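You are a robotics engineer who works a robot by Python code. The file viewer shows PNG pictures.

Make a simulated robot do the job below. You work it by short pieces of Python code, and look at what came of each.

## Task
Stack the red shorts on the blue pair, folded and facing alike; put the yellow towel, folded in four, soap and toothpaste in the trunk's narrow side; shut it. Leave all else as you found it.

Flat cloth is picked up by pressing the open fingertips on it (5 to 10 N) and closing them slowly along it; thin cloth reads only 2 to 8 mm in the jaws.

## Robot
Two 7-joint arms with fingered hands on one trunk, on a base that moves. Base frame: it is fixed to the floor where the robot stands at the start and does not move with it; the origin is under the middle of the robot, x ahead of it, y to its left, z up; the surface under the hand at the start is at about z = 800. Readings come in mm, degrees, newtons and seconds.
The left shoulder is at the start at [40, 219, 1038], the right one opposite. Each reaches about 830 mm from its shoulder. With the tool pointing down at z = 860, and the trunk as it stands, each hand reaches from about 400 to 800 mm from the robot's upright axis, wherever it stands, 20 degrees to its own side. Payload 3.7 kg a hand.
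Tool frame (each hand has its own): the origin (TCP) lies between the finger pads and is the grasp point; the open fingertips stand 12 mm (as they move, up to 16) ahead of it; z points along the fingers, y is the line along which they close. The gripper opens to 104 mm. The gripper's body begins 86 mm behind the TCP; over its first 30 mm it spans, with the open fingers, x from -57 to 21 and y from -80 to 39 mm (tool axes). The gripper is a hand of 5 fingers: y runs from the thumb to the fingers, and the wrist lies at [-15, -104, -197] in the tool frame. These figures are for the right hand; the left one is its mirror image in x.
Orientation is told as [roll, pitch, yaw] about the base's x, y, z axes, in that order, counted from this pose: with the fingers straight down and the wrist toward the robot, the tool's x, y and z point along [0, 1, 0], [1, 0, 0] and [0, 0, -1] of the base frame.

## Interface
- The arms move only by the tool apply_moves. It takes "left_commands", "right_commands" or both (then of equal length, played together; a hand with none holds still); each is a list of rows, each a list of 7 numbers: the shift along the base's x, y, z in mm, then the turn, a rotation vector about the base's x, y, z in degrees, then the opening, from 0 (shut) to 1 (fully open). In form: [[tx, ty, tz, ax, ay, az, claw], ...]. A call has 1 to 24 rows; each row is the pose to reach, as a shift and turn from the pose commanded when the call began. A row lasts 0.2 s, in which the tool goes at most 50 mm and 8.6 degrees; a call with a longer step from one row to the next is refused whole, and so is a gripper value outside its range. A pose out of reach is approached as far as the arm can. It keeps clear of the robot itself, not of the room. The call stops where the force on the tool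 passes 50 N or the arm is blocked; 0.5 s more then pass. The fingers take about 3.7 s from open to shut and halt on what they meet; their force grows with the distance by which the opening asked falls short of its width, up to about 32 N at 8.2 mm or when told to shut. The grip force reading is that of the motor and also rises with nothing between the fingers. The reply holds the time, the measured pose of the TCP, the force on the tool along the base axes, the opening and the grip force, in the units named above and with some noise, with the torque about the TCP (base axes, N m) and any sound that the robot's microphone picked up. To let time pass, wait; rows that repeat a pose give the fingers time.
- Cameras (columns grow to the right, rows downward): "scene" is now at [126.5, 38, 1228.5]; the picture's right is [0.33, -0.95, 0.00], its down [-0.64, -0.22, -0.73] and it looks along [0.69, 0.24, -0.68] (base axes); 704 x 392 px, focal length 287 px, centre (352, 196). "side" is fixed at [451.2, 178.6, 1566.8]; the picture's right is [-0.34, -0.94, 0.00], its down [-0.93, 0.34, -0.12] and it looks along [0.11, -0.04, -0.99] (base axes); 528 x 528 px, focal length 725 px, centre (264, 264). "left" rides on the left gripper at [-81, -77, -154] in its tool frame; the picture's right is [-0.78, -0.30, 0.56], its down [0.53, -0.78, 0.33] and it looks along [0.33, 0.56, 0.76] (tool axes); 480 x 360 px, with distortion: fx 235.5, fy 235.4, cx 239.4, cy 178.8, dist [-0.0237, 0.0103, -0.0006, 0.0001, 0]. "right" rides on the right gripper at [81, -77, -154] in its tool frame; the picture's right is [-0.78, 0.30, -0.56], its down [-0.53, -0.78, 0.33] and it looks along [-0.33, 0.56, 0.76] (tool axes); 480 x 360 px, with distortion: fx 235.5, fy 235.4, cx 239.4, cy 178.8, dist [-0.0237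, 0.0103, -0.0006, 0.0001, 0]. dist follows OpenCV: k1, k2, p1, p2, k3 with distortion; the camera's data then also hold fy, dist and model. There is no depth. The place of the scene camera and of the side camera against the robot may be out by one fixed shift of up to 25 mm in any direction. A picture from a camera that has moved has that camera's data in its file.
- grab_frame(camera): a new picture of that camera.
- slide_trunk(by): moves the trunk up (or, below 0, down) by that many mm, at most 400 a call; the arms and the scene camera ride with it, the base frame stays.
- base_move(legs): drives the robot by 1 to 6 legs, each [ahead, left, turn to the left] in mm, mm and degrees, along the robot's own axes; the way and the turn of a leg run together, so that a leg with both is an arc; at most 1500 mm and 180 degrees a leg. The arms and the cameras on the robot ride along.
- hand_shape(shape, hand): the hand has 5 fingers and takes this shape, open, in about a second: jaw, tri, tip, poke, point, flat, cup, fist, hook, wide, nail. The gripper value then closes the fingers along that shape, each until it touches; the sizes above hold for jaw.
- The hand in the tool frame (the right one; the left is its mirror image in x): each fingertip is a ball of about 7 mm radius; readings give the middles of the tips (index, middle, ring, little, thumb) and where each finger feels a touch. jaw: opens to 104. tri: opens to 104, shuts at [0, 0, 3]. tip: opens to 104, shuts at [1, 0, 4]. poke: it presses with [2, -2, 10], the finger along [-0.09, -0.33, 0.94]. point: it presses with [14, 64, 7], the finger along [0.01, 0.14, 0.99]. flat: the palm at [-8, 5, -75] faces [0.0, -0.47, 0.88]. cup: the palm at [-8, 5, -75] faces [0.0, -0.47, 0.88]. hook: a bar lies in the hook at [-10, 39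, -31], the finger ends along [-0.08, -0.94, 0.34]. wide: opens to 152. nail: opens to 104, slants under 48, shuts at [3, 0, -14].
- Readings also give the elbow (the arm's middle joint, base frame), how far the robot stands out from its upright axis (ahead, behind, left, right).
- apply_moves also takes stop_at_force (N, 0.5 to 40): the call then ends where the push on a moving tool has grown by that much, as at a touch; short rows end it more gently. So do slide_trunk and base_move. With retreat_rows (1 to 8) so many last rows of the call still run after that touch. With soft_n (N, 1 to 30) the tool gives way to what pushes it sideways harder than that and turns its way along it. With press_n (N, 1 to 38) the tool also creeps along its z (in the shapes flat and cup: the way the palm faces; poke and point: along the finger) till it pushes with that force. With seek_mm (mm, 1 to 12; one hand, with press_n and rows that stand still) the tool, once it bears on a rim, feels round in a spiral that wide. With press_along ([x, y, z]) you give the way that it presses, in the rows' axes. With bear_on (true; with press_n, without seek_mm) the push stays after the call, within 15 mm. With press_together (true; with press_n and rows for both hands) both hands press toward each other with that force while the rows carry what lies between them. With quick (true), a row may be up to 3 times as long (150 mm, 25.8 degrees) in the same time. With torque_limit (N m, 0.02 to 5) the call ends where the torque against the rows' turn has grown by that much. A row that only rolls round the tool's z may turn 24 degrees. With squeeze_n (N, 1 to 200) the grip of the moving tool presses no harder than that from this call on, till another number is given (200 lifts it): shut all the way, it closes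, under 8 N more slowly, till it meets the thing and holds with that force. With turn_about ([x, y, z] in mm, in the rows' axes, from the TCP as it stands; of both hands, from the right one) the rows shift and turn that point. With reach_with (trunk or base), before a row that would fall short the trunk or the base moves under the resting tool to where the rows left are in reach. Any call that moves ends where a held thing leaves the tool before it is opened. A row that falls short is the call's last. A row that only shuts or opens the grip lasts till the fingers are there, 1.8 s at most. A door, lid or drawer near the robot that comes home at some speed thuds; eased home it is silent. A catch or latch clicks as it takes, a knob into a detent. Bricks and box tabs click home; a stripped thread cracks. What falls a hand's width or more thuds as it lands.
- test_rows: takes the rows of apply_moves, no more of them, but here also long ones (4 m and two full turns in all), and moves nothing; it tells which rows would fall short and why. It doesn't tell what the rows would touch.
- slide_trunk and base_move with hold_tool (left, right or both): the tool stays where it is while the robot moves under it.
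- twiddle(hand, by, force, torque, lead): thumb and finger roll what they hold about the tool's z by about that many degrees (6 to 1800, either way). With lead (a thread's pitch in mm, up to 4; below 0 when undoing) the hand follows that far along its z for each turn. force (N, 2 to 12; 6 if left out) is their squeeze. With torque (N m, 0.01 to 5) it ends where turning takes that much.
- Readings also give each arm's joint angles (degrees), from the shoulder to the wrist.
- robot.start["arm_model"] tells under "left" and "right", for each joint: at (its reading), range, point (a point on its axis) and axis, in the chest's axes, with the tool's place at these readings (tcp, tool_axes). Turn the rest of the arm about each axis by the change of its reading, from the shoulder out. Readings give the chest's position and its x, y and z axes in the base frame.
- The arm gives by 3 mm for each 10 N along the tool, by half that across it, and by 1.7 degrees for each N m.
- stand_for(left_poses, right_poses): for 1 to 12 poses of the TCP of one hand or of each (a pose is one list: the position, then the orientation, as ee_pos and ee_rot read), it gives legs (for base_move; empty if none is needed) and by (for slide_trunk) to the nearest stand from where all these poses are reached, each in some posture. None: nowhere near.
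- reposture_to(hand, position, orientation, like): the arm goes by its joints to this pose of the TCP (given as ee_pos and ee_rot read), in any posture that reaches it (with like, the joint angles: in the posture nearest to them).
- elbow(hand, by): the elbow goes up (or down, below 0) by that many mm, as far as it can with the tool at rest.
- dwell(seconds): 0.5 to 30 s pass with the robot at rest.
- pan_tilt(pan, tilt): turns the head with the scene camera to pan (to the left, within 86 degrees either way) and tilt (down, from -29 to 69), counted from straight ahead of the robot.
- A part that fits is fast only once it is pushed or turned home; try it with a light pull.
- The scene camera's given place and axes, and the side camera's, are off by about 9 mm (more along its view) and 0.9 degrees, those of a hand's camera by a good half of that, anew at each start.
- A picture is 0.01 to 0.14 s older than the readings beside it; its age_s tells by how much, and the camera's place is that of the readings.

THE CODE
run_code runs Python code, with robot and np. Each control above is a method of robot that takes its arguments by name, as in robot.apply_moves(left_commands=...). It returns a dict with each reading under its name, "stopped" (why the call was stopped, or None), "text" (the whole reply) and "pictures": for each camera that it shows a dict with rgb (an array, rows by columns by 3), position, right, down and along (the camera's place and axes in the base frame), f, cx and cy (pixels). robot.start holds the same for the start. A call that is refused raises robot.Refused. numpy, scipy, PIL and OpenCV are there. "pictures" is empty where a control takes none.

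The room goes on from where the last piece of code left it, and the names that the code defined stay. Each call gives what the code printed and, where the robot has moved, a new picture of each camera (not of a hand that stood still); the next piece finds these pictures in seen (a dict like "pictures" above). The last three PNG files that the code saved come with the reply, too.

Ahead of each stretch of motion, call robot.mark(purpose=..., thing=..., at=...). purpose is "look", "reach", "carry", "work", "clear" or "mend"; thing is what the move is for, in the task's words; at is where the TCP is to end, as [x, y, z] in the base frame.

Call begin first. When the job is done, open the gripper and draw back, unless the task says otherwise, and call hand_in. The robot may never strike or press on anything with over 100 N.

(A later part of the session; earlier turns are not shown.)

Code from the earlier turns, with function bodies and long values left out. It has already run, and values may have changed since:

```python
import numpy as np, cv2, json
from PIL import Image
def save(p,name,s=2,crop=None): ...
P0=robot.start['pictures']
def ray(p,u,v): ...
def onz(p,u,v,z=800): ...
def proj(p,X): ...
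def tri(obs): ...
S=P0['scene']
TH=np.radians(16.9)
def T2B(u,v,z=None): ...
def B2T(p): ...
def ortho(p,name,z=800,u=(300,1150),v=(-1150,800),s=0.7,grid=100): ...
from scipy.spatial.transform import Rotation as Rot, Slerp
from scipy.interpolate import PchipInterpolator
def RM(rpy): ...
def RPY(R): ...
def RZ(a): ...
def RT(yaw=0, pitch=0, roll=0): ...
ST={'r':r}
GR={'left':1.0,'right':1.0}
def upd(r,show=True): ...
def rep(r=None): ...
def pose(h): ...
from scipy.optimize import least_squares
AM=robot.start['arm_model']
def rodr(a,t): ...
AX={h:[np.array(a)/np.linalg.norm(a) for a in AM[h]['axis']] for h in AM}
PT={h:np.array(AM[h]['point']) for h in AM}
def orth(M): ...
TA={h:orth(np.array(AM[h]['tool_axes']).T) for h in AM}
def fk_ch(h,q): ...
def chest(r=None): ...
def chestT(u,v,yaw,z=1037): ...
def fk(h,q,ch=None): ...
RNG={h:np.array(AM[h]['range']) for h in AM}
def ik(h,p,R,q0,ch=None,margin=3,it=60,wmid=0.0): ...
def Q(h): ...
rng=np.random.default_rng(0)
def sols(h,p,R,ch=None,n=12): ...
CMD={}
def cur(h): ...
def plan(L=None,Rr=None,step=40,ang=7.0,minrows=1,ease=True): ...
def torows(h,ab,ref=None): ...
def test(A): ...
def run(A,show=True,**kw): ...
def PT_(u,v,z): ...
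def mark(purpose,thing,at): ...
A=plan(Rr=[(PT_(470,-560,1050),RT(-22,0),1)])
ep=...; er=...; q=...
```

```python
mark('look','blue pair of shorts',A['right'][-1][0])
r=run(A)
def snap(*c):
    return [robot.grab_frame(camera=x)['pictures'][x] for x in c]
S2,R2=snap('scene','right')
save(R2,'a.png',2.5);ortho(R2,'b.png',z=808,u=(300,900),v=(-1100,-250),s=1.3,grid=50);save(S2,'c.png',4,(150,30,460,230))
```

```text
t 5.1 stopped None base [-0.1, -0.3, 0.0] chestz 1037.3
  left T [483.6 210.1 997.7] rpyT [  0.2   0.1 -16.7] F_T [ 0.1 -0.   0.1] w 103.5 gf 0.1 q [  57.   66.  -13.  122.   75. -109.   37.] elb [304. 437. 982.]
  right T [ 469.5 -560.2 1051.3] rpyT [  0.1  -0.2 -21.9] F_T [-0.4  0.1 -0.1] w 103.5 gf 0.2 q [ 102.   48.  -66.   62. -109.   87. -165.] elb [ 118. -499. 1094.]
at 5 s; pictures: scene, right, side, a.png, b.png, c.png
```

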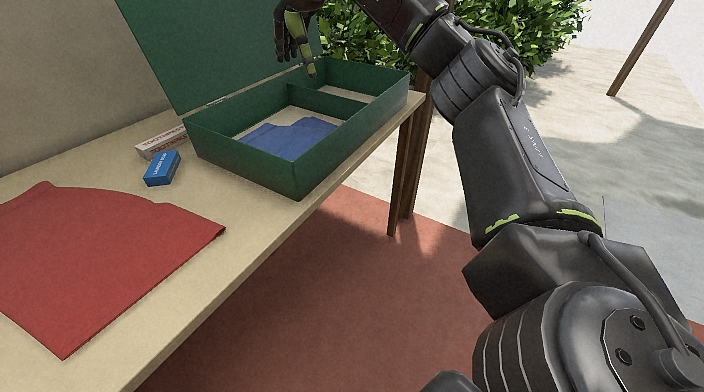

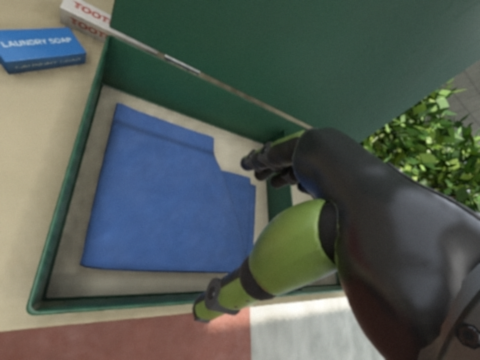

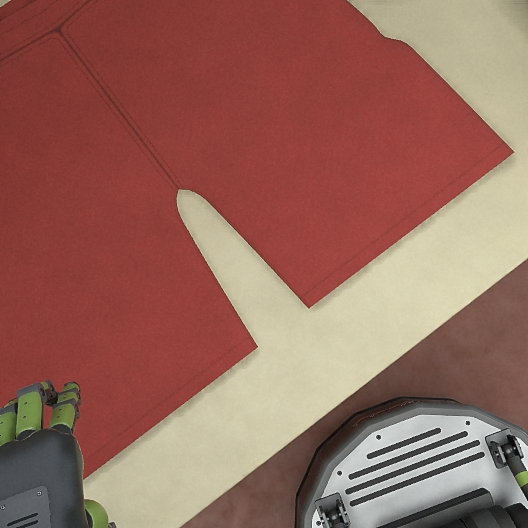

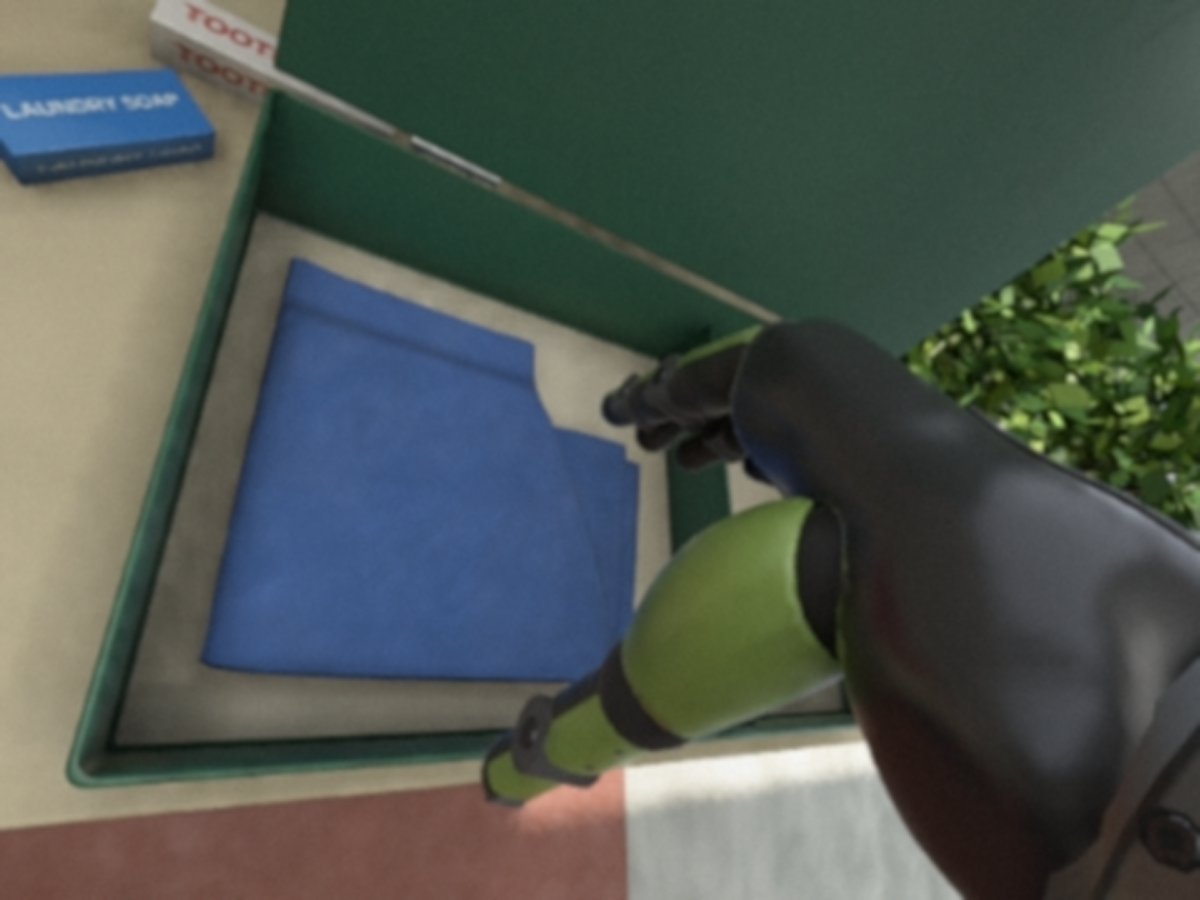

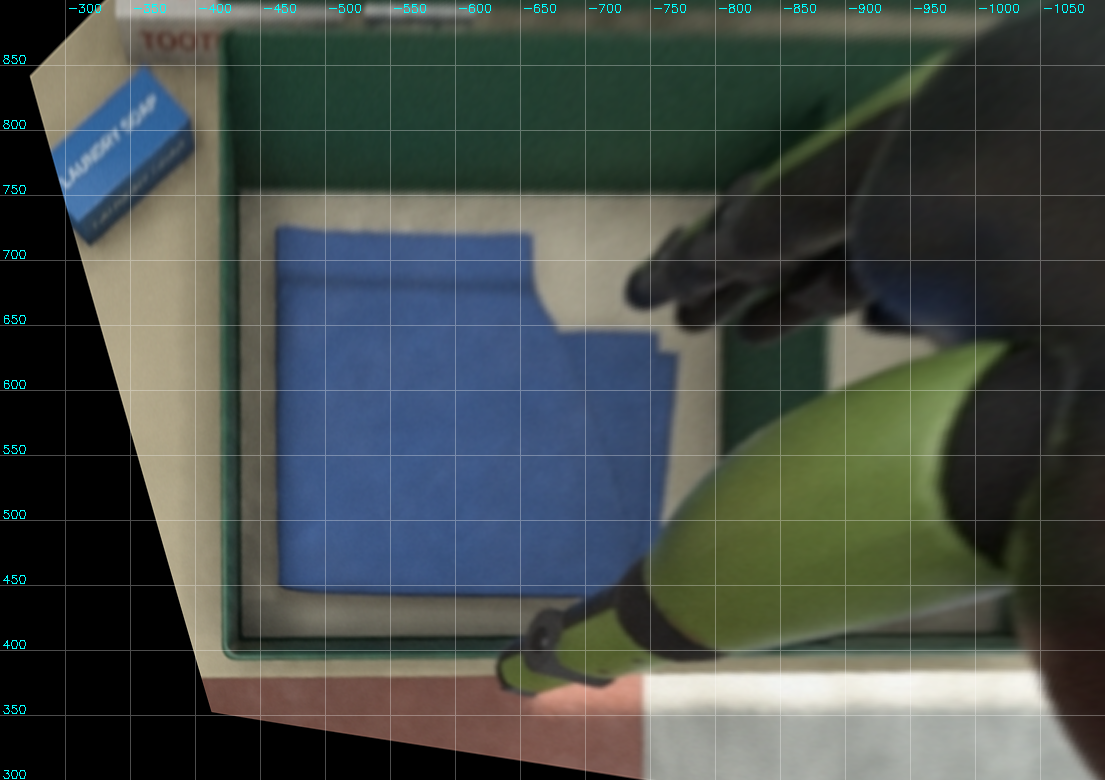

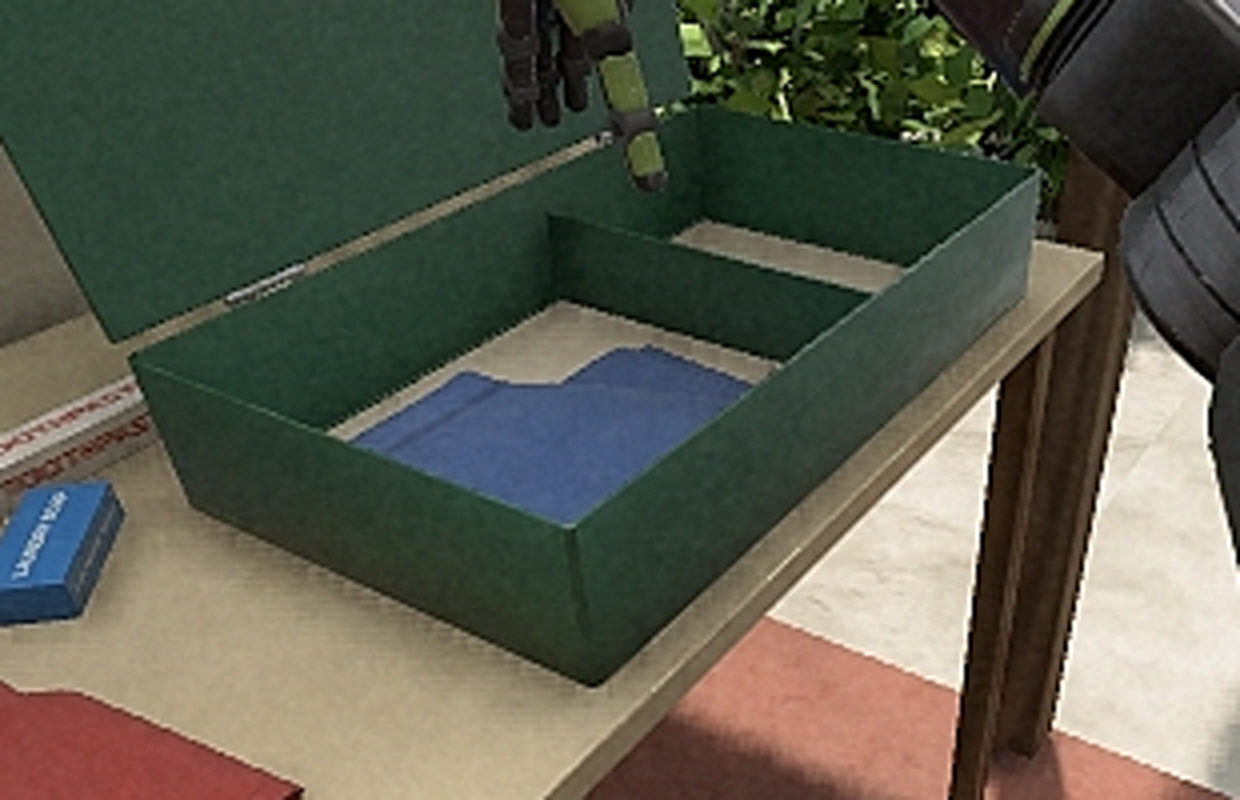

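```python
def s2(x,y): return (150+x/4-0.375,30+y/4-0.375)
def r2(x,y): return (x/2.5-0.3,y/2.5-0.3)
for n,a,b in[('rimFL',s2(570,527),r2(73,780)),('rimBL',s2(130,358),r2(268,92)),('hingeL',s2(226,302),r2(413,141)),('hingeR',s2(304,269),r2(499,181)),('lidBL',s2(115,343),r2(274,65)),('waistR',s2(467,372),r2(532,343)),('hem',s2(650,346),r2(638,464)),('divfloor',s2(562,301),r2(660,358)),('divtop',s2(549,213),r2(712,327))]:
    X,e=tri([(S2,*a),(R2,*b)]);print(n,B2T(X),e)
for n,a,z in[('rimFR',s2(1038,168),905),('rimBR',s2(698,106),905),('botFR',s2(1025,300),800),('botFL',s2(594,688),800),('botBL',s2(193,507),800),('tabFR',s2(1102,252),800),('floorBR',s2(705,221),806),('divfloor',s2(562,301),806),('rimFL',s2(570,527),905)]:
    print(n,B2T(onz(S2,*a,z)))
Sd=snap('side')[0]
ortho(Sd,'a.png',u=(300,1000),v=(-450,450),s=1.2,grid=50)
ortho(P0['left'],'b.png',u=(300,1000),v=(-150,750),s=1.2,grid=50)
ortho(P0['right'],'c.png',u=(300,1000),v=(-550,350),s=1.2,grid=50)
```

```text
rimFL [ 406.7 -430.9  913. ] [1.6, 3.5]
rimBL [ 750.9 -430.4  911.1] [1.6, 2.5]
hingeL [ 770.6 -513.6  908.2] [1.0, 1.5]
hingeR [ 772.2 -577.1  907. ] [1.2, 1.7]
lidBL [ 763.  -430.7  918.4] [2.3, 3.7]
waistR [ 722.3 -658.5  805.6] [0.1, 0.1]
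hem [ 632.7 -774.3  801.5] [0.5, 0.6]
divfloor [ 771.8 -824.5  786.9] [0.0, 0.0]
divtop [ 767.7 -823.8  866.1] [0.6, 0.9]
rimFR [  418.5 -1027.3   905. ]
rimBR [  751. -1018.   905.]
botFR [  409.4 -1012.8   800. ]
botFL [ 416.3 -433.9  800. ]
botBL [ 754.3 -433.9  800. ]
tabFR [  389.  -1146.3   800. ]
floorBR [  740.2 -1003.4   806. ]
divfloor [ 741.8 -793.4  806. ]
rimFL [ 417.1 -437.   905. ]
at 5 s; pictures: a.png, b.png, c.png
```

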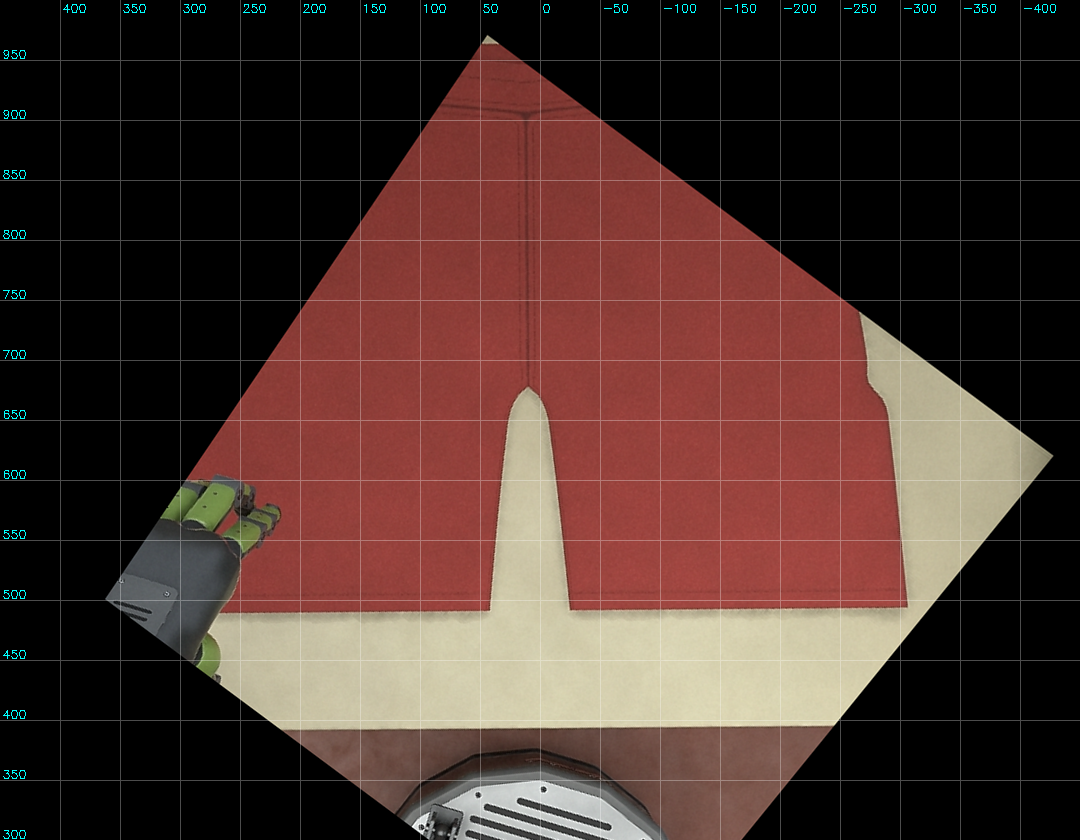

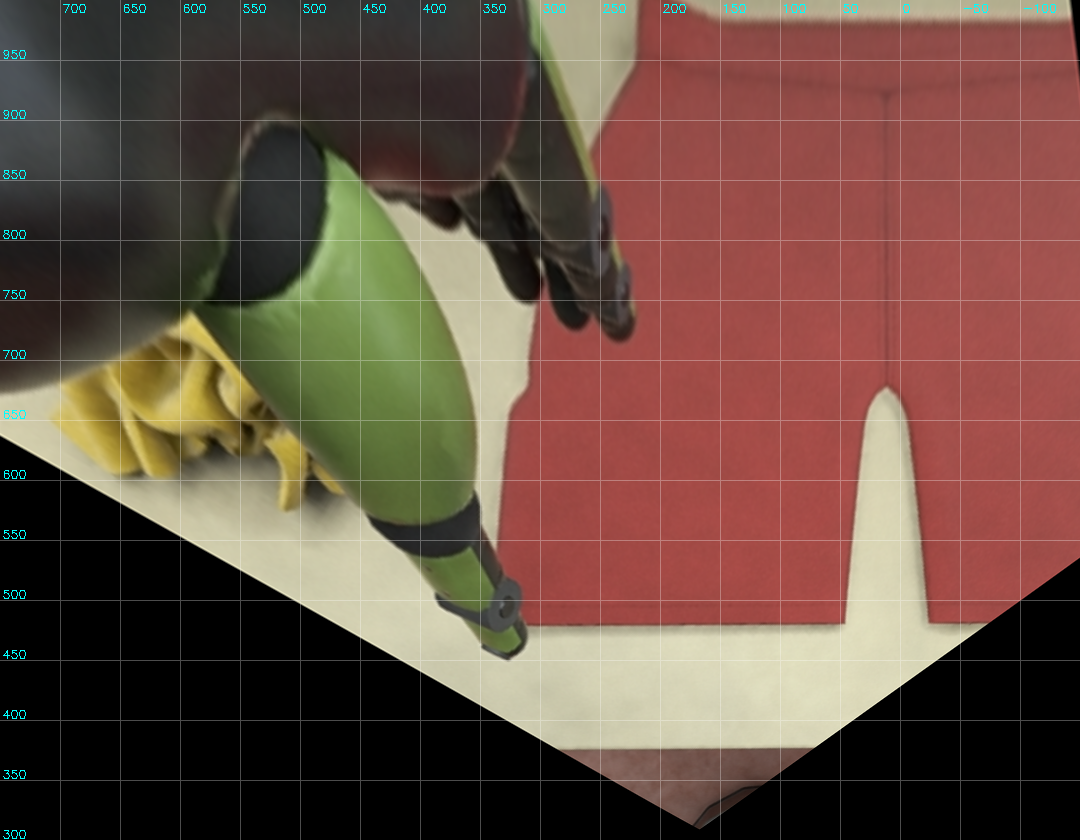

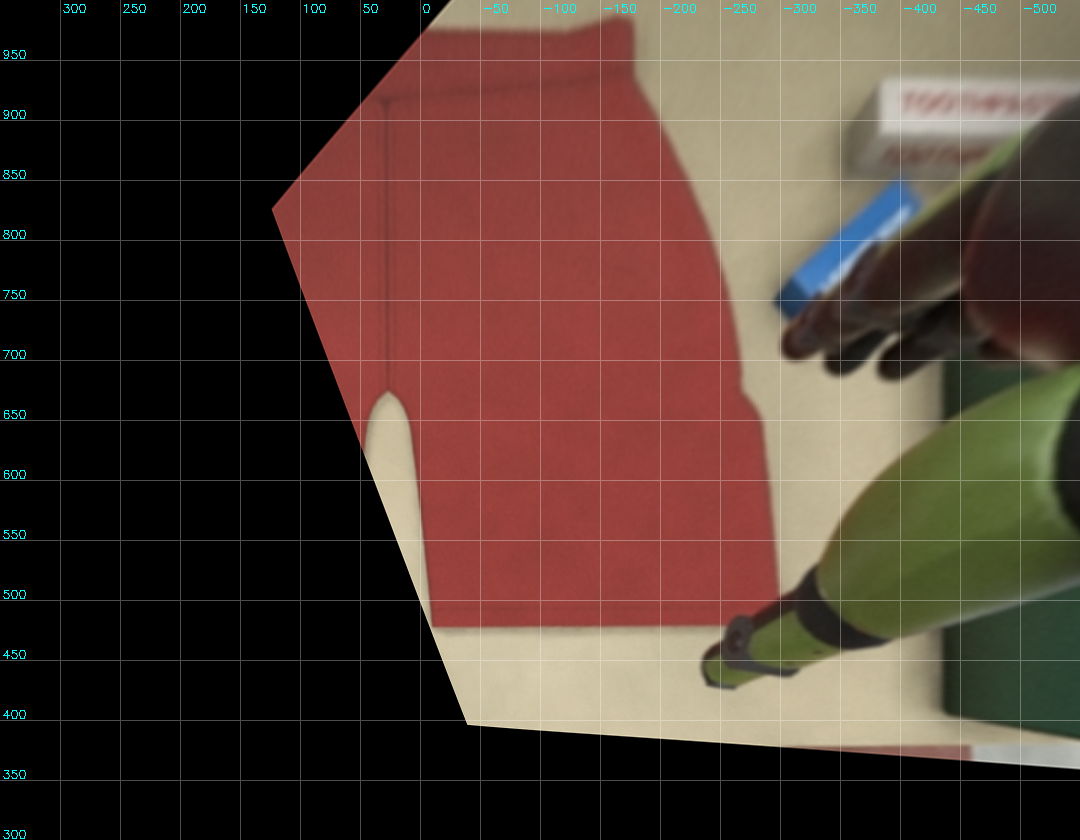

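```python
def baseT():
    x,y,hd=ST['r']['robot x, y, heading'];q=B2T([x,y]);return q[0],q[1],hd-np.degrees(TH)
def asif(p,R,b,dz=0):
    """pose (base frame) as it would be relative to a robot standing at b=(u,v,yawT), mapped on the present stand"""
    u,v,y=baseT();Rr=RZ(y-b[2]);return Rr@(p-T2B(b[0],b[1],0))+T2B(u,v,0)-[0,0,dz],Rr@R
def legto(b):
    u,v,y=baseT();d=RZ(-y)@np.array([b[0]-u,b[1]-v,0]);return [float(d[0]),float(d[1]),float(b[2]-y)]
def RA(axis,a):
    ax={'u':T2B(1,0,0),'v':T2B(0,1,0),'z':np.array([0,0,1.])}[axis];return Rot.from_rotvec(ax*a,degrees=True).as_matrix()
def seqik(h,seq,q0,n=8,wmid=0.05):
    q=np.array(q0,float);p0,R0_,_=fk(h,q);out=[]
    for p,R in seq:
        sl=Slerp([0,1],Rot.from_matrix([R0_,R]))
        for t in np.linspace(0,1,n+1)[1:]:
            q,ep,er=ik(h,p0+(p-p0)*t,sl(t).as_matrix(),q,wmid=wmid,it=30)
        out.append((q.copy(),ep,er));p0,R0_=p,R
    return out
def trial(steps,dz=0,qR=None,real=True):
    """steps: (base,(pL,RL),(pR,RR))"""
    L=[asif(*s[1],s[0],dz) for s in steps];Rr=[asif(*s[2],s[0],dz) for s in steps]
    for h,seq,q0 in(('left',L,Q('left')),('right',Rr,Q('right') if qR is None else qR)):
        for q,ep,er in seqik(h,seq,q0): print('  ',h,q.round(0),round(ep),round(er),'elbow z',fk(h,q)[2][3][2].round()+dz)
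    if real:
        t=robot.test_rows(left_commands=torows('left',[(*x,0.5) for x in L]),right_commands=torows('right',[(*x,0.5) for x in Rr]))
        print(' | '.join(l for l in t['text'].split('\n') if 'fingertips' not in l))
qflip=Q('right')+[0,0,0,0,180,0,180];qflip[5]*=-1
for b1,b2 in[((210,150,25),(210,-200,25)),((210,120,20),(210,-230,20))]:
    print(b1,b2)
    steps=[(b1,(PT_(505,315,900),RT(-60)),(PT_(935,195,900),RA('v',-15)@RT(70))),
       (b1,(PT_(505,315,812),RT(-60)),(PT_(935,195,812),RA('v',-15)@RT(70))),
       (b1,(PT_(505,200,990),RT(-60)),(PT_(935,150,920),RA('v',-15)@RT(70))),
       (b2,(PT_(505,-272,830),RA('u',15)@RT(-60)),(PT_(935,-160,830),RA('u',30)@RA('v',-15)@RT(70)))]
    trial(steps,qR=qflip)
```

```text
(210, 150, 25) (210, -200, 25)
   left [ 79.  39. -65. 124.  94. -73.  -1.] 0 0 elbow z 998.0
   left [ 71.  41. -75. 125.  82. -63.  -4.] 0 0 elbow z 962.0
   left [100.  19. -69. 117.  99. -71.  19.] 0 0 elbow z 1099.0
   left [ 97. -12. -93. 107.  75. -68.  36.] 0 0 elbow z 1076.0
   right [ 83.  40. -66.  63.  83. -61. -30.] 0 0 elbow z 1014.0
   right [ 71.  39. -61.  63.  78. -55. -33.] 0 0 elbow z 963.0
   right [ 80.  44. -56.  66.  81. -68. -34.] 0 0 elbow z 1007.0
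   right [ 50.  40. -32.  66.  97. -46. -52.] 0 0 elbow z 892.0
right hand would fall short: row 1, 2, 3, 4 (row 1: joint 7 at its end (1 is at the shoulder); short by 146.0 mm and 36.0 degrees; another posture of the arm reaches the last pose; with reach_with the robot looks for a place from which the rows are in reach)
(210, 120, 20) (210, -230, 20)
   left [ 75.  49. -59. 127.  96. -74.  -4.] 0 0 elbow z 991.0
   left [ 67.  52. -70. 128.  85. -63.  -8.] 0 0 elbow z 964.0
   left [ 99.  29. -67. 122. 100. -73.  18.] 0 0 elbow z 1090.0
   left [ 97.  -3. -93. 114.  74. -70.  39.] 0 0 elbow z 1073.0
   right [ 85.  26. -66.  51.  82. -61. -34.] 0 0 elbow z 1020.0
   right [ 74.  25. -61.  52.  76. -55. -36.] 0 0 elbow z 966.0
   right [ 83.  31. -57.  56.  78. -67. -36.] 0 0 elbow z 1012.0
   right [ 57.  28. -34.  57.  93. -47. -54.] 0 0 elbow z 895.0
right hand would fall short: row 1, 2, 3, 4 (row 1: joint 7 at its end (1 is at the shoulder); short by 190.0 mm and 38.0 degrees; another posture of the arm reaches the last pose; with reach_with the robot looks for a place from which the rows are in reach)
at 5 s; pictures: scene, side
```

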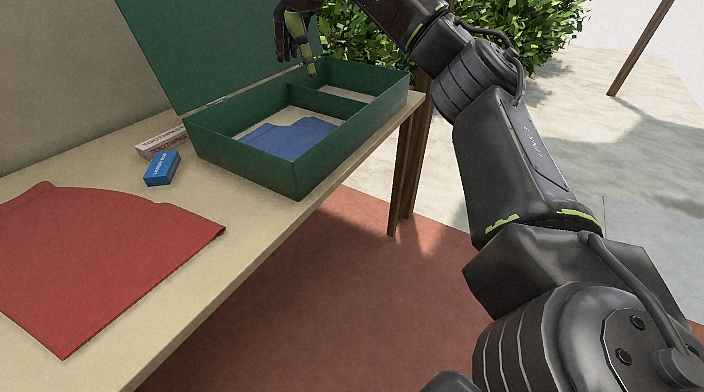

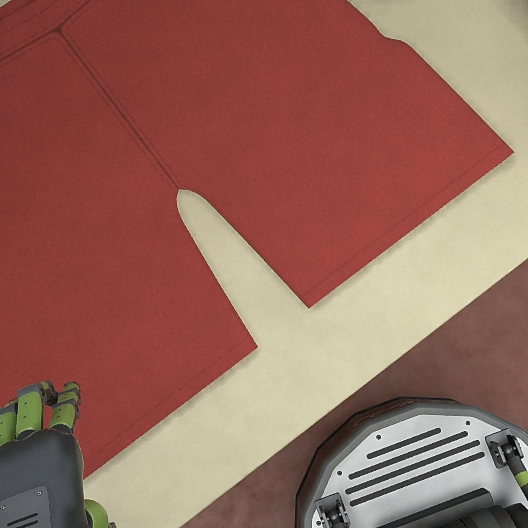

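```python
mark('look','red shorts',pose('right')[0])
r=upd(robot.pan_tilt(pan=-12,tilt=60))
S3=snap('scene')[0];save(S3,'a.png',2);print(S3['position'])
```

```text
t 6.5 stopped None base [-0.1, -0.3, 0.0] chestz 1037.3
  left T [483.6 210.1 997.7] rpyT [  0.2   0.1 -16.7] F_T [ 0.3 -0.2  0. ] w 103.5 gf 0.0 q [  57.   66.  -13.  122.   75. -109.   37.] elb [304. 437. 982.]
  right T [ 469.3 -560.7 1051.1] rpyT [  0.1  -0.2 -21.9] F_T [ 0.1  0.4 -0.5] w 103.5 gf 0.1 q [ 102.   48.  -66.   62. -109.   87. -165.] elb [ 118. -499. 1094.]
[ 105.5  -17.6 1199.1]
at 6 s; pictures: scene, side, a.png
```

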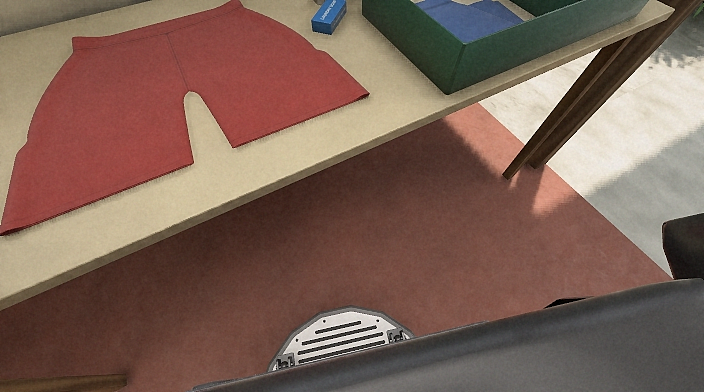

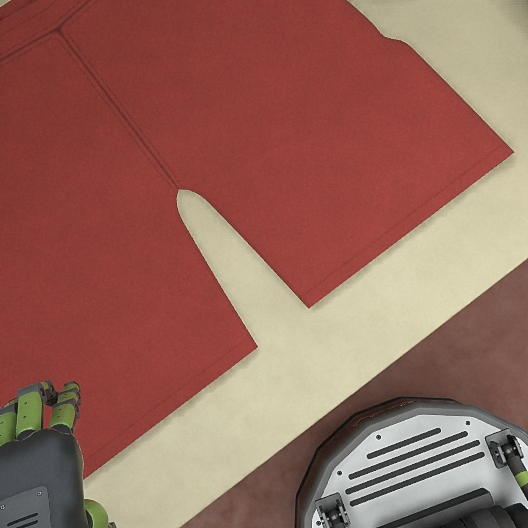

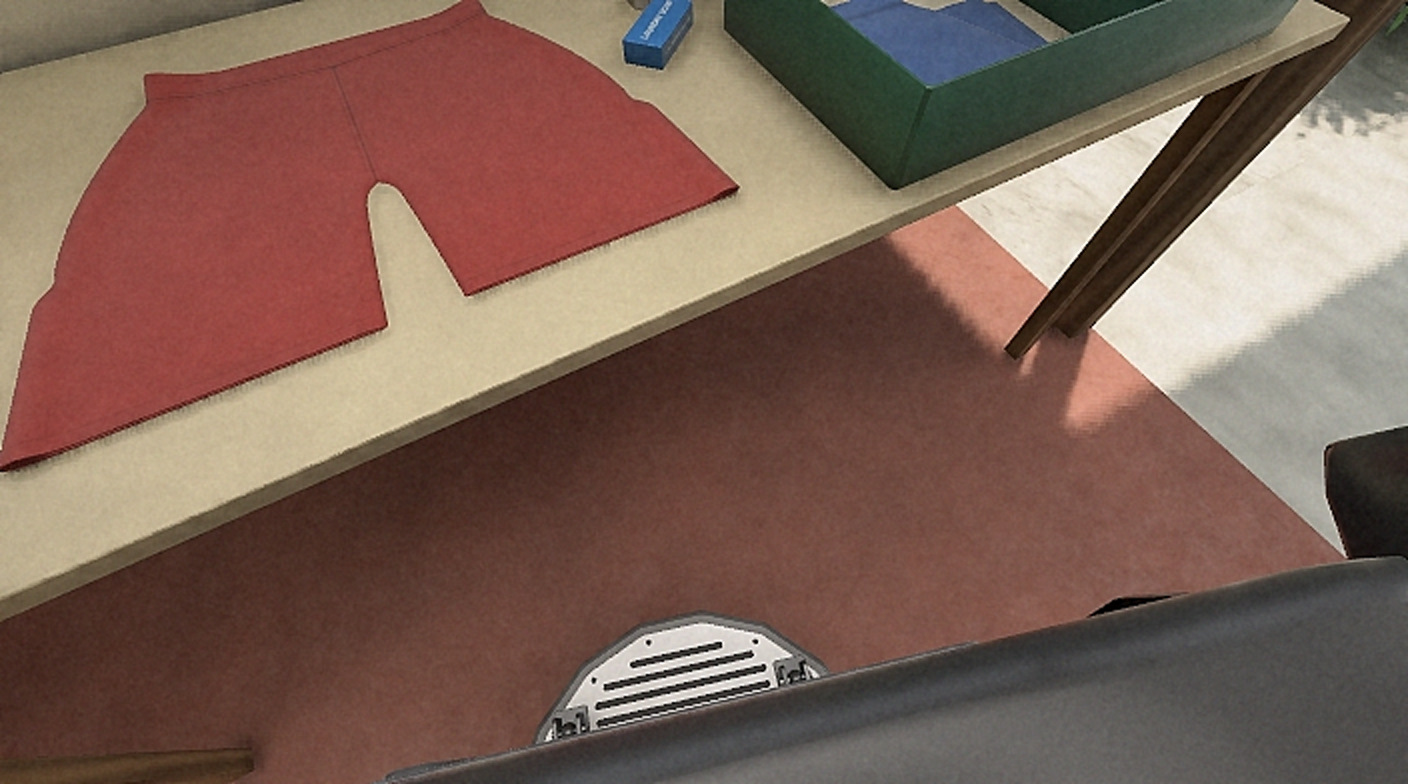

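```python
print('legs',B2T(onz(S3,125,380,0)),B2T(onz(S3,507,178,0)),B2T(onz(S3,535,168,0)))
b1=(190,140,23)
pr=PT_(915,175,930);Rr_=RA('v',-15)@RT(70)
mark('reach','red shorts',pr)
r=upd(robot.base_move(legs=[legto(b1)]));CMD.clear();print(baseT())
q=seqik('right',[(pr,Rr_)],qflip)[-1];print(q)
r=upd(robot.reposture_to(hand='right',position=[float(x) for x in pr],orientation=[float(x) for x in RPY(Rr_)],like=[float(x) for x in q[0]]))
```

```text
legs [431.6 680.    0. ] [  419.1 -1111.9     0. ] [  395.8 -1281.6     0. ]
t 9.2 stopped None base [67.3, 221.9, 40.1] chestz 1037.5
  left T [362.3 665.7 997.3] rpyT [ 0.2  0.1 23.3] F_T [ 0.3 -0.2  0.1] w 103.5 gf 0.1 q [  57.   66.  -13.  122.   75. -109.   37.] elb [ 79. 723. 982.]
  right T [ 847.1   66.5 1051.1] rpyT [ 0.1 -0.2 18.1] F_T [ 0.1 -0.3  0.2] w 103.8 gf 0.0 q [ 102.   48.  -66.   62. -109.   87. -165.] elb [ 539. -113. 1094.]
(np.float64(128.90037096652918), np.float64(192.7526766732207), np.float64(23.200000000000003))
(array([ 90.5,  28.5, -59. ,  28.3,  87.5, -68.2, -57.2]), np.float64(0.001109011328312477), np.float64(0.00018030760334938897))
t 15.3 stopped None base [67.3, 222.0, 40.1] chestz 1037.1
  left T [362.  665.5 997.5] rpyT [ 0.2  0.1 23.3] F_T [ 0.2 -0.2  0.2] w 103.5 gf 0.1 q [  57.   66.  -13.  122.   75. -110.   37.] elb [ 79. 723. 981.]
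  right T [914.9 174.9 930.1] rpyT [-13.9  -5.   70.7] F_T [-0.1 -0.1 -0.2] w 103.8 gf 0.0 q [ 91.  29. -60.  29.  88. -68. -57.] elb [ 567.   -8. 1051.]
at 15 s; pictures: scene, right, left, side
```

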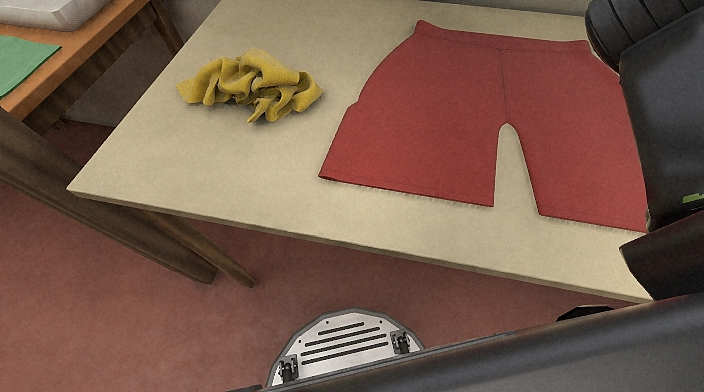

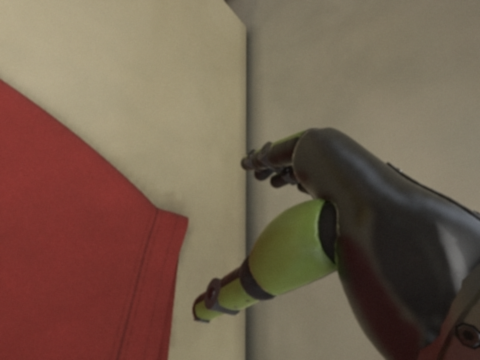

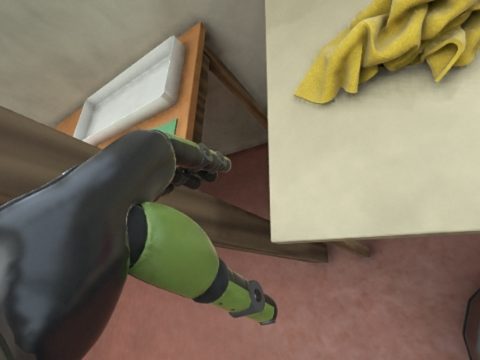

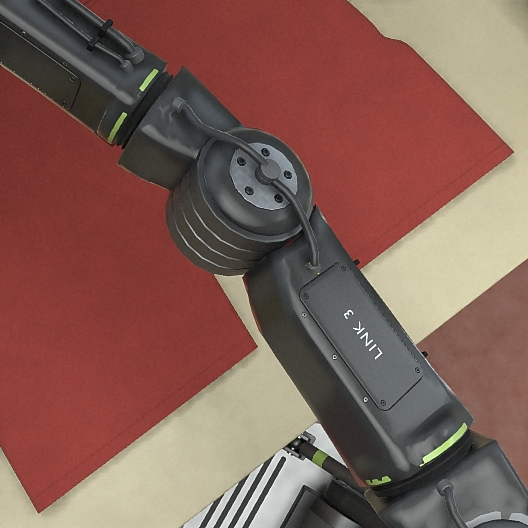

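```python
def legto(b):
    u,v,y=baseT();d=(RZ(-y)@np.array([b[0]-u,b[1]-v,0]))[:2];t=np.radians(b[2]-y)
    if abs(t)>1e-3: d=np.linalg.solve(np.array([[np.sin(t),-(1-np.cos(t))],[1-np.cos(t),np.sin(t)]])/t,d)
    return [float(d[0]),float(d[1]),float(b[2]-y)]
S4,R4,L4,D4=snap('scene','right','left','side')
def tips(h,r=None):
    r=r or ST['r'];return np.array(r[h+'_fingertips'])@RM(r[h+'_ee_rot']).T+np.array(r[h+'_ee_pos'])
def overlay(p,X,s=3,rad=7,crop=None):
    im=cv2.resize(np.ascontiguousarray(p['rgb']),None,fx=s,fy=s,interpolation=cv2.INTER_CUBIC)
    for x,px in zip(X,proj(p,X)):
        d=(x-p['position'])@p['along']
        if d>0: cv2.circle(im,tuple(((px+0.5)*s-0.5).round().astype(int).tolist()),max(2,int(rad*p['f']/d*s)),(0,255,255),1)
    if crop: im=im[crop[1]*s:crop[3]*s,crop[0]*s:crop[2]*s]
    return im
Image.fromarray(np.hstack([overlay(R4,tips('right'),4,crop=(130,120,330,340)),overlay(L4,tips('left'),4,crop=(130,120,330,340))])).save('a.png')
Image.fromarray(overlay(S,np.vstack([tips('right',robot.start),tips('left',robot.start)]),4,crop=(160,70,540,200))).save('b.png')
save(S4,'c.png',3,(160,0,660,260))
```

```text
at 15 s; pictures: a.png, b.png, c.png
```

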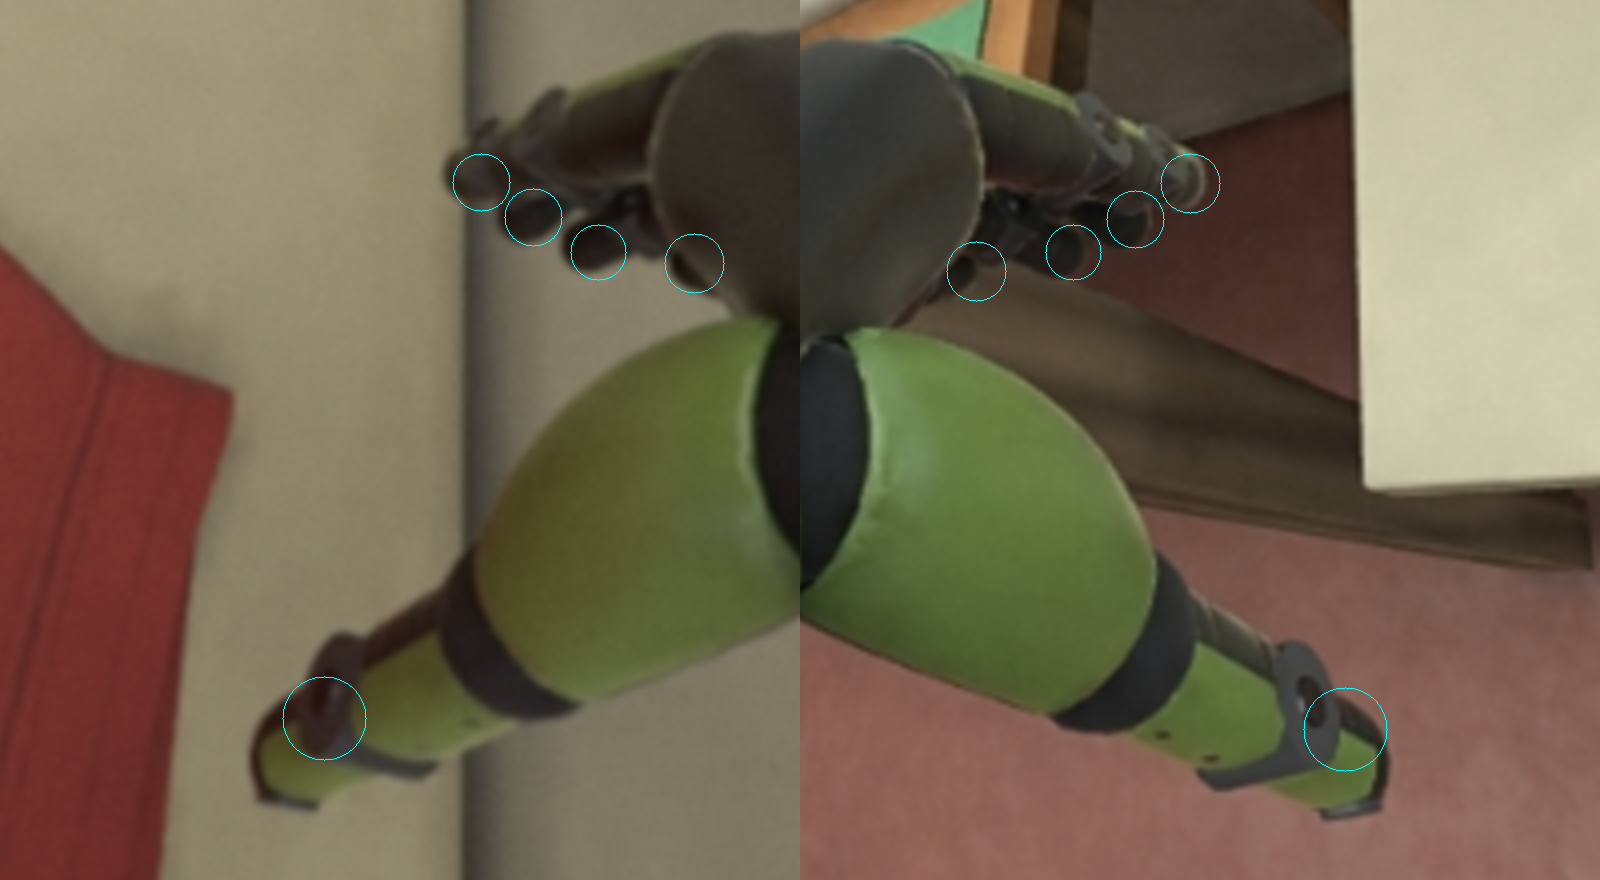

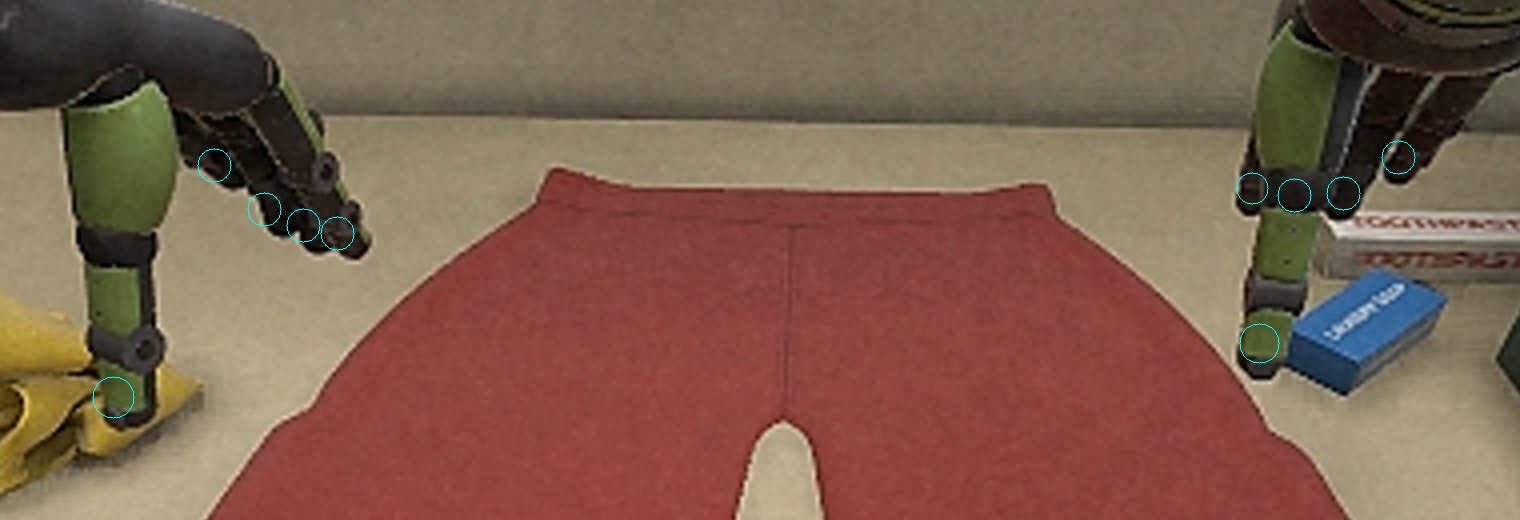

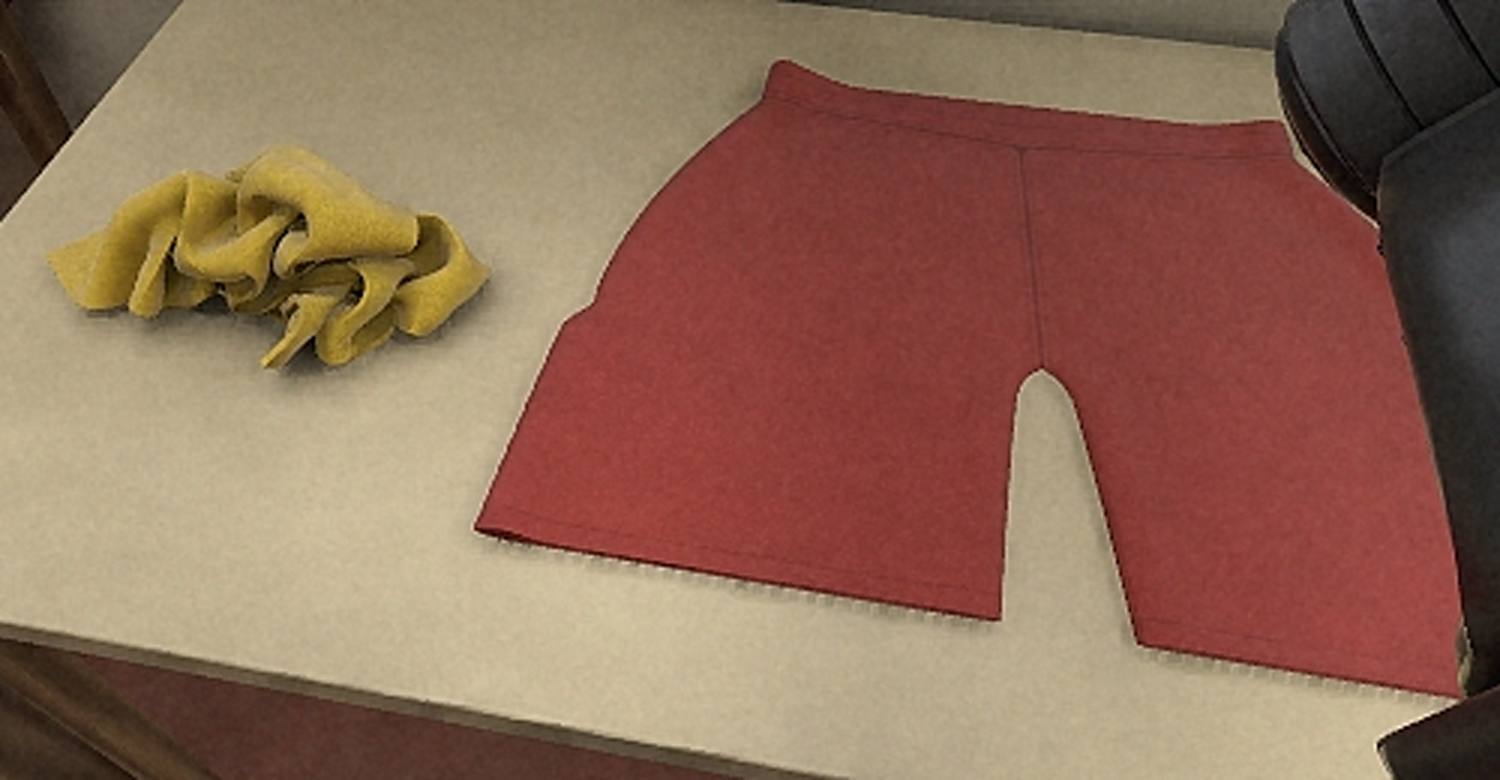

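```python
def refine(p,u,v,w=3):
    im=p['rgb'].astype(np.float32);ch=im[...,1]
    c=cv2.cornerSubPix(np.ascontiguousarray(ch),np.array([[[u,v]]],np.float32),(w,w),(-1,-1),(3,40,0.01))[0,0]
    return (float(c[0]),float(c[1])) if np.hypot(c[0]-u,c[1]-v)<2.0 else (u,v)
OBS=[]
def add(cam,p,d,ref=True):
    for n,(u,v) in d.items():
        if ref and n[0]=='h' and n[1] in 'LR': u,v=refine(p,u,v)
        OBS.append((cam,p,n,u,v))
add('scene',S,dict(hLo=(189.5,230.5),hLi=(335,236),hRi=(371.5,237.5),hRo=(522,241),crotch=(355.7,175),Tj=(357.3,126.3),wbL=(294,121.3),wbR=(424,123.3),rimFL=(670.6,239.6),rimBL=(554.4,120.8)))
add('scene',S3,dict(hLi=(193,163),hRi=(233,147),hRo=(369,94),crotch=(190.5,90.5),Tj=(167.3,33),wbL=(73,51),wbR=(245,9),rimFL=(464,43.5)))
add('scene',S4,dict(hLo=(317.8,175.7),hLi=(493,206.5),hRi=(539,214.5),crotch=(507,122),Tj=(500.3,49.3),wbL=(414,32.3),tFL=(67,188.5)))
add('scene',S2,dict(rimFL=s2(570,527),rimBL=s2(130,358),hingeL=s2(226,302),hingeR=s2(304,269),hRo=(225.5,228),hRi=(63,360),bwR=s2(467,372),bhem=s2(650,346)))
add('side',Sd,dict(hLi=(258,347),hRi=(309,308),hRo=(514,152),crotch=(180,189),Tj=(59,31)))
add('side',D4,dict(hLo=(38,513)))
add('left',P0['left'],dict(hLi=(405,164),hRi=(447,122),crotch=(319.5,90),Tj=(249,56),wbL=(189,115)))
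add('right',P0['right'],dict(hRi=(3.5,266.5),crotch=(39,110),Tj=(95,7),wbR=(202,57)))
add('right',R2,dict(rimFL=r2(73,780),rimBL=r2(268,92),hingeL=r2(413,141),hingeR=r2(499,181),bwR=r2(532,343),bhem=r2(638,464)))
add('right',R4,dict(wbL=(156,208)))
add('left',L4,dict(tFL=(271,241.3)))
FIX=[('right',R4,tips('right')[0],130+474/4-.4,120+178/4-.4),('right',R4,tips('right')[2],130+590/4-.4,120+248/4-.4),('left',L4,tips('left')[0],130+378/4-.4,120+180/4-.4),('left',L4,tips('left')[2],130+260/4-.4,120+248/4-.4),
     ('scene',S,tips('left',robot.start)[0],160+348/4-.4,70+240/4-.4),('scene',S,tips('right',robot.start)[0],160+1253/4-.4,70+196/4-.4)]
CAL={c:np.zeros(6) for c in('scene','side','left','right')}
def corr(p,x):
    M=np.array([p['right'],p['down'],p['along']]).T;M2=M@Rot.from_rotvec(x[3:],degrees=True).as_matrix()
    q=dict(p);q['position']=np.array(p['position'])+M@x[:3];q['right'],q['down'],q['along']=M2.T;return q
def BA(zprior={}):
    names=sorted({o[2] for o in OBS});cams=list(CAL)
    X0=[]
    for n in names:
        ob=[(o[1],o[3],o[4]) for o in OBS if o[2]==n];X0.append(tri(ob)[0] if len(ob)>1 else onz(*ob[0]))
    def f(x):
        C={c:x[6*i:6*i+6] for i,c in enumerate(cams)};X=dict(zip(names,x[24:].reshape(-1,3)));res=[]
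        for c,p,n,u,v in OBS: res+=list((proj(corr(p,C[c]),X[n])[0]-[u,v])/(1.0 if c in('scene','side') else 1.5))
        for c,p,Xf,u,v in FIX: res+=list((proj(corr(p,C[c]),Xf)[0]-[u,v])/2.0)
        for c in cams: res+=list(C[c][:3]/(10 if c in('scene','side') else 3))+list(C[c][3:]/(0.7 if c in('scene','side') else 0.4))
        for n,(z,s) in zprior.items(): res.append((X[n][2]-z)/s)
        return np.array(res)
    s=least_squares(f,np.r_[np.zeros(24),np.ravel(X0)],loss='soft_l1')
    for i,c in enumerate(cams): CAL[c]=s.x[6*i:6*i+6];print(c,CAL[c])
    X=dict(zip(names,s.x[24:].reshape(-1,3)))
    for n in names: print(n,B2T(X[n]),[round(float(np.linalg.norm(proj(corr(p,CAL[c]),X[n])[0]-[u,v])),1) for c,p,m,u,v in OBS if m==n])
    return X
XF=BA()
```

```text
scene [ 6.1  3.3  5.6  0.8 -0.5 -0.3]
side [ 2.1  7.7 -6.9  0.1  0.   0.1]
left [ 0.7 -0.2  7.6  0.2  0.4 -0.4]
right [ 0.7  0.9 13.4  0.3  0.5 -0.2]
Tj [893.3  13.6 809.8] [0.3, 1.0, 0.5, 0.3, 0.8, 2.2]
bhem [ 632.2 -771.7  811.2] [0.6, 1.0]
bwR [ 721.9 -660.6  812.1] [1.0, 1.4]
crotch [670.9  11.  804.3] [0.8, 1.3, 0.8, 0.6, 0.2, 2.3]
hLi [484.7  44.  801.7] [1.1, 0.8, 0.2, 0.2, 1.4]
hLo [483.  324.8 806. ] [0.7, 0.4, 0.4]
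hRi [484.4 -23.3 801.6] [1.2, 0.8, 0.2, 0.6, 0.5, 0.7, 1.5]
hRo [ 487.  -303.4  807.9] [0.9, 0.6, 0.5, 0.1]
hingeL [ 774.2 -520.1  907.7] [1.0, 1.6]
hingeR [ 772.5 -581.1  909.3] [0.6, 0.8]
rimBL [ 754.3 -438.3  909.3] [0.4, 1.3, 0.8]
rimFL [ 413.4 -442.1  906.5] [1.0, 2.1, 2.1, 3.6]
tFL [387.8 742.1 780.8] [0.7, 3.5]
wbL [913.8 208.6 813.6] [1.9, 0.6, 0.1, 3.6, 1.9]
wbR [ 959.1 -191.1  787.8] [0.5, 0.4, 0.1]
at 15 s; pictures: none, as the robot has not moved
```

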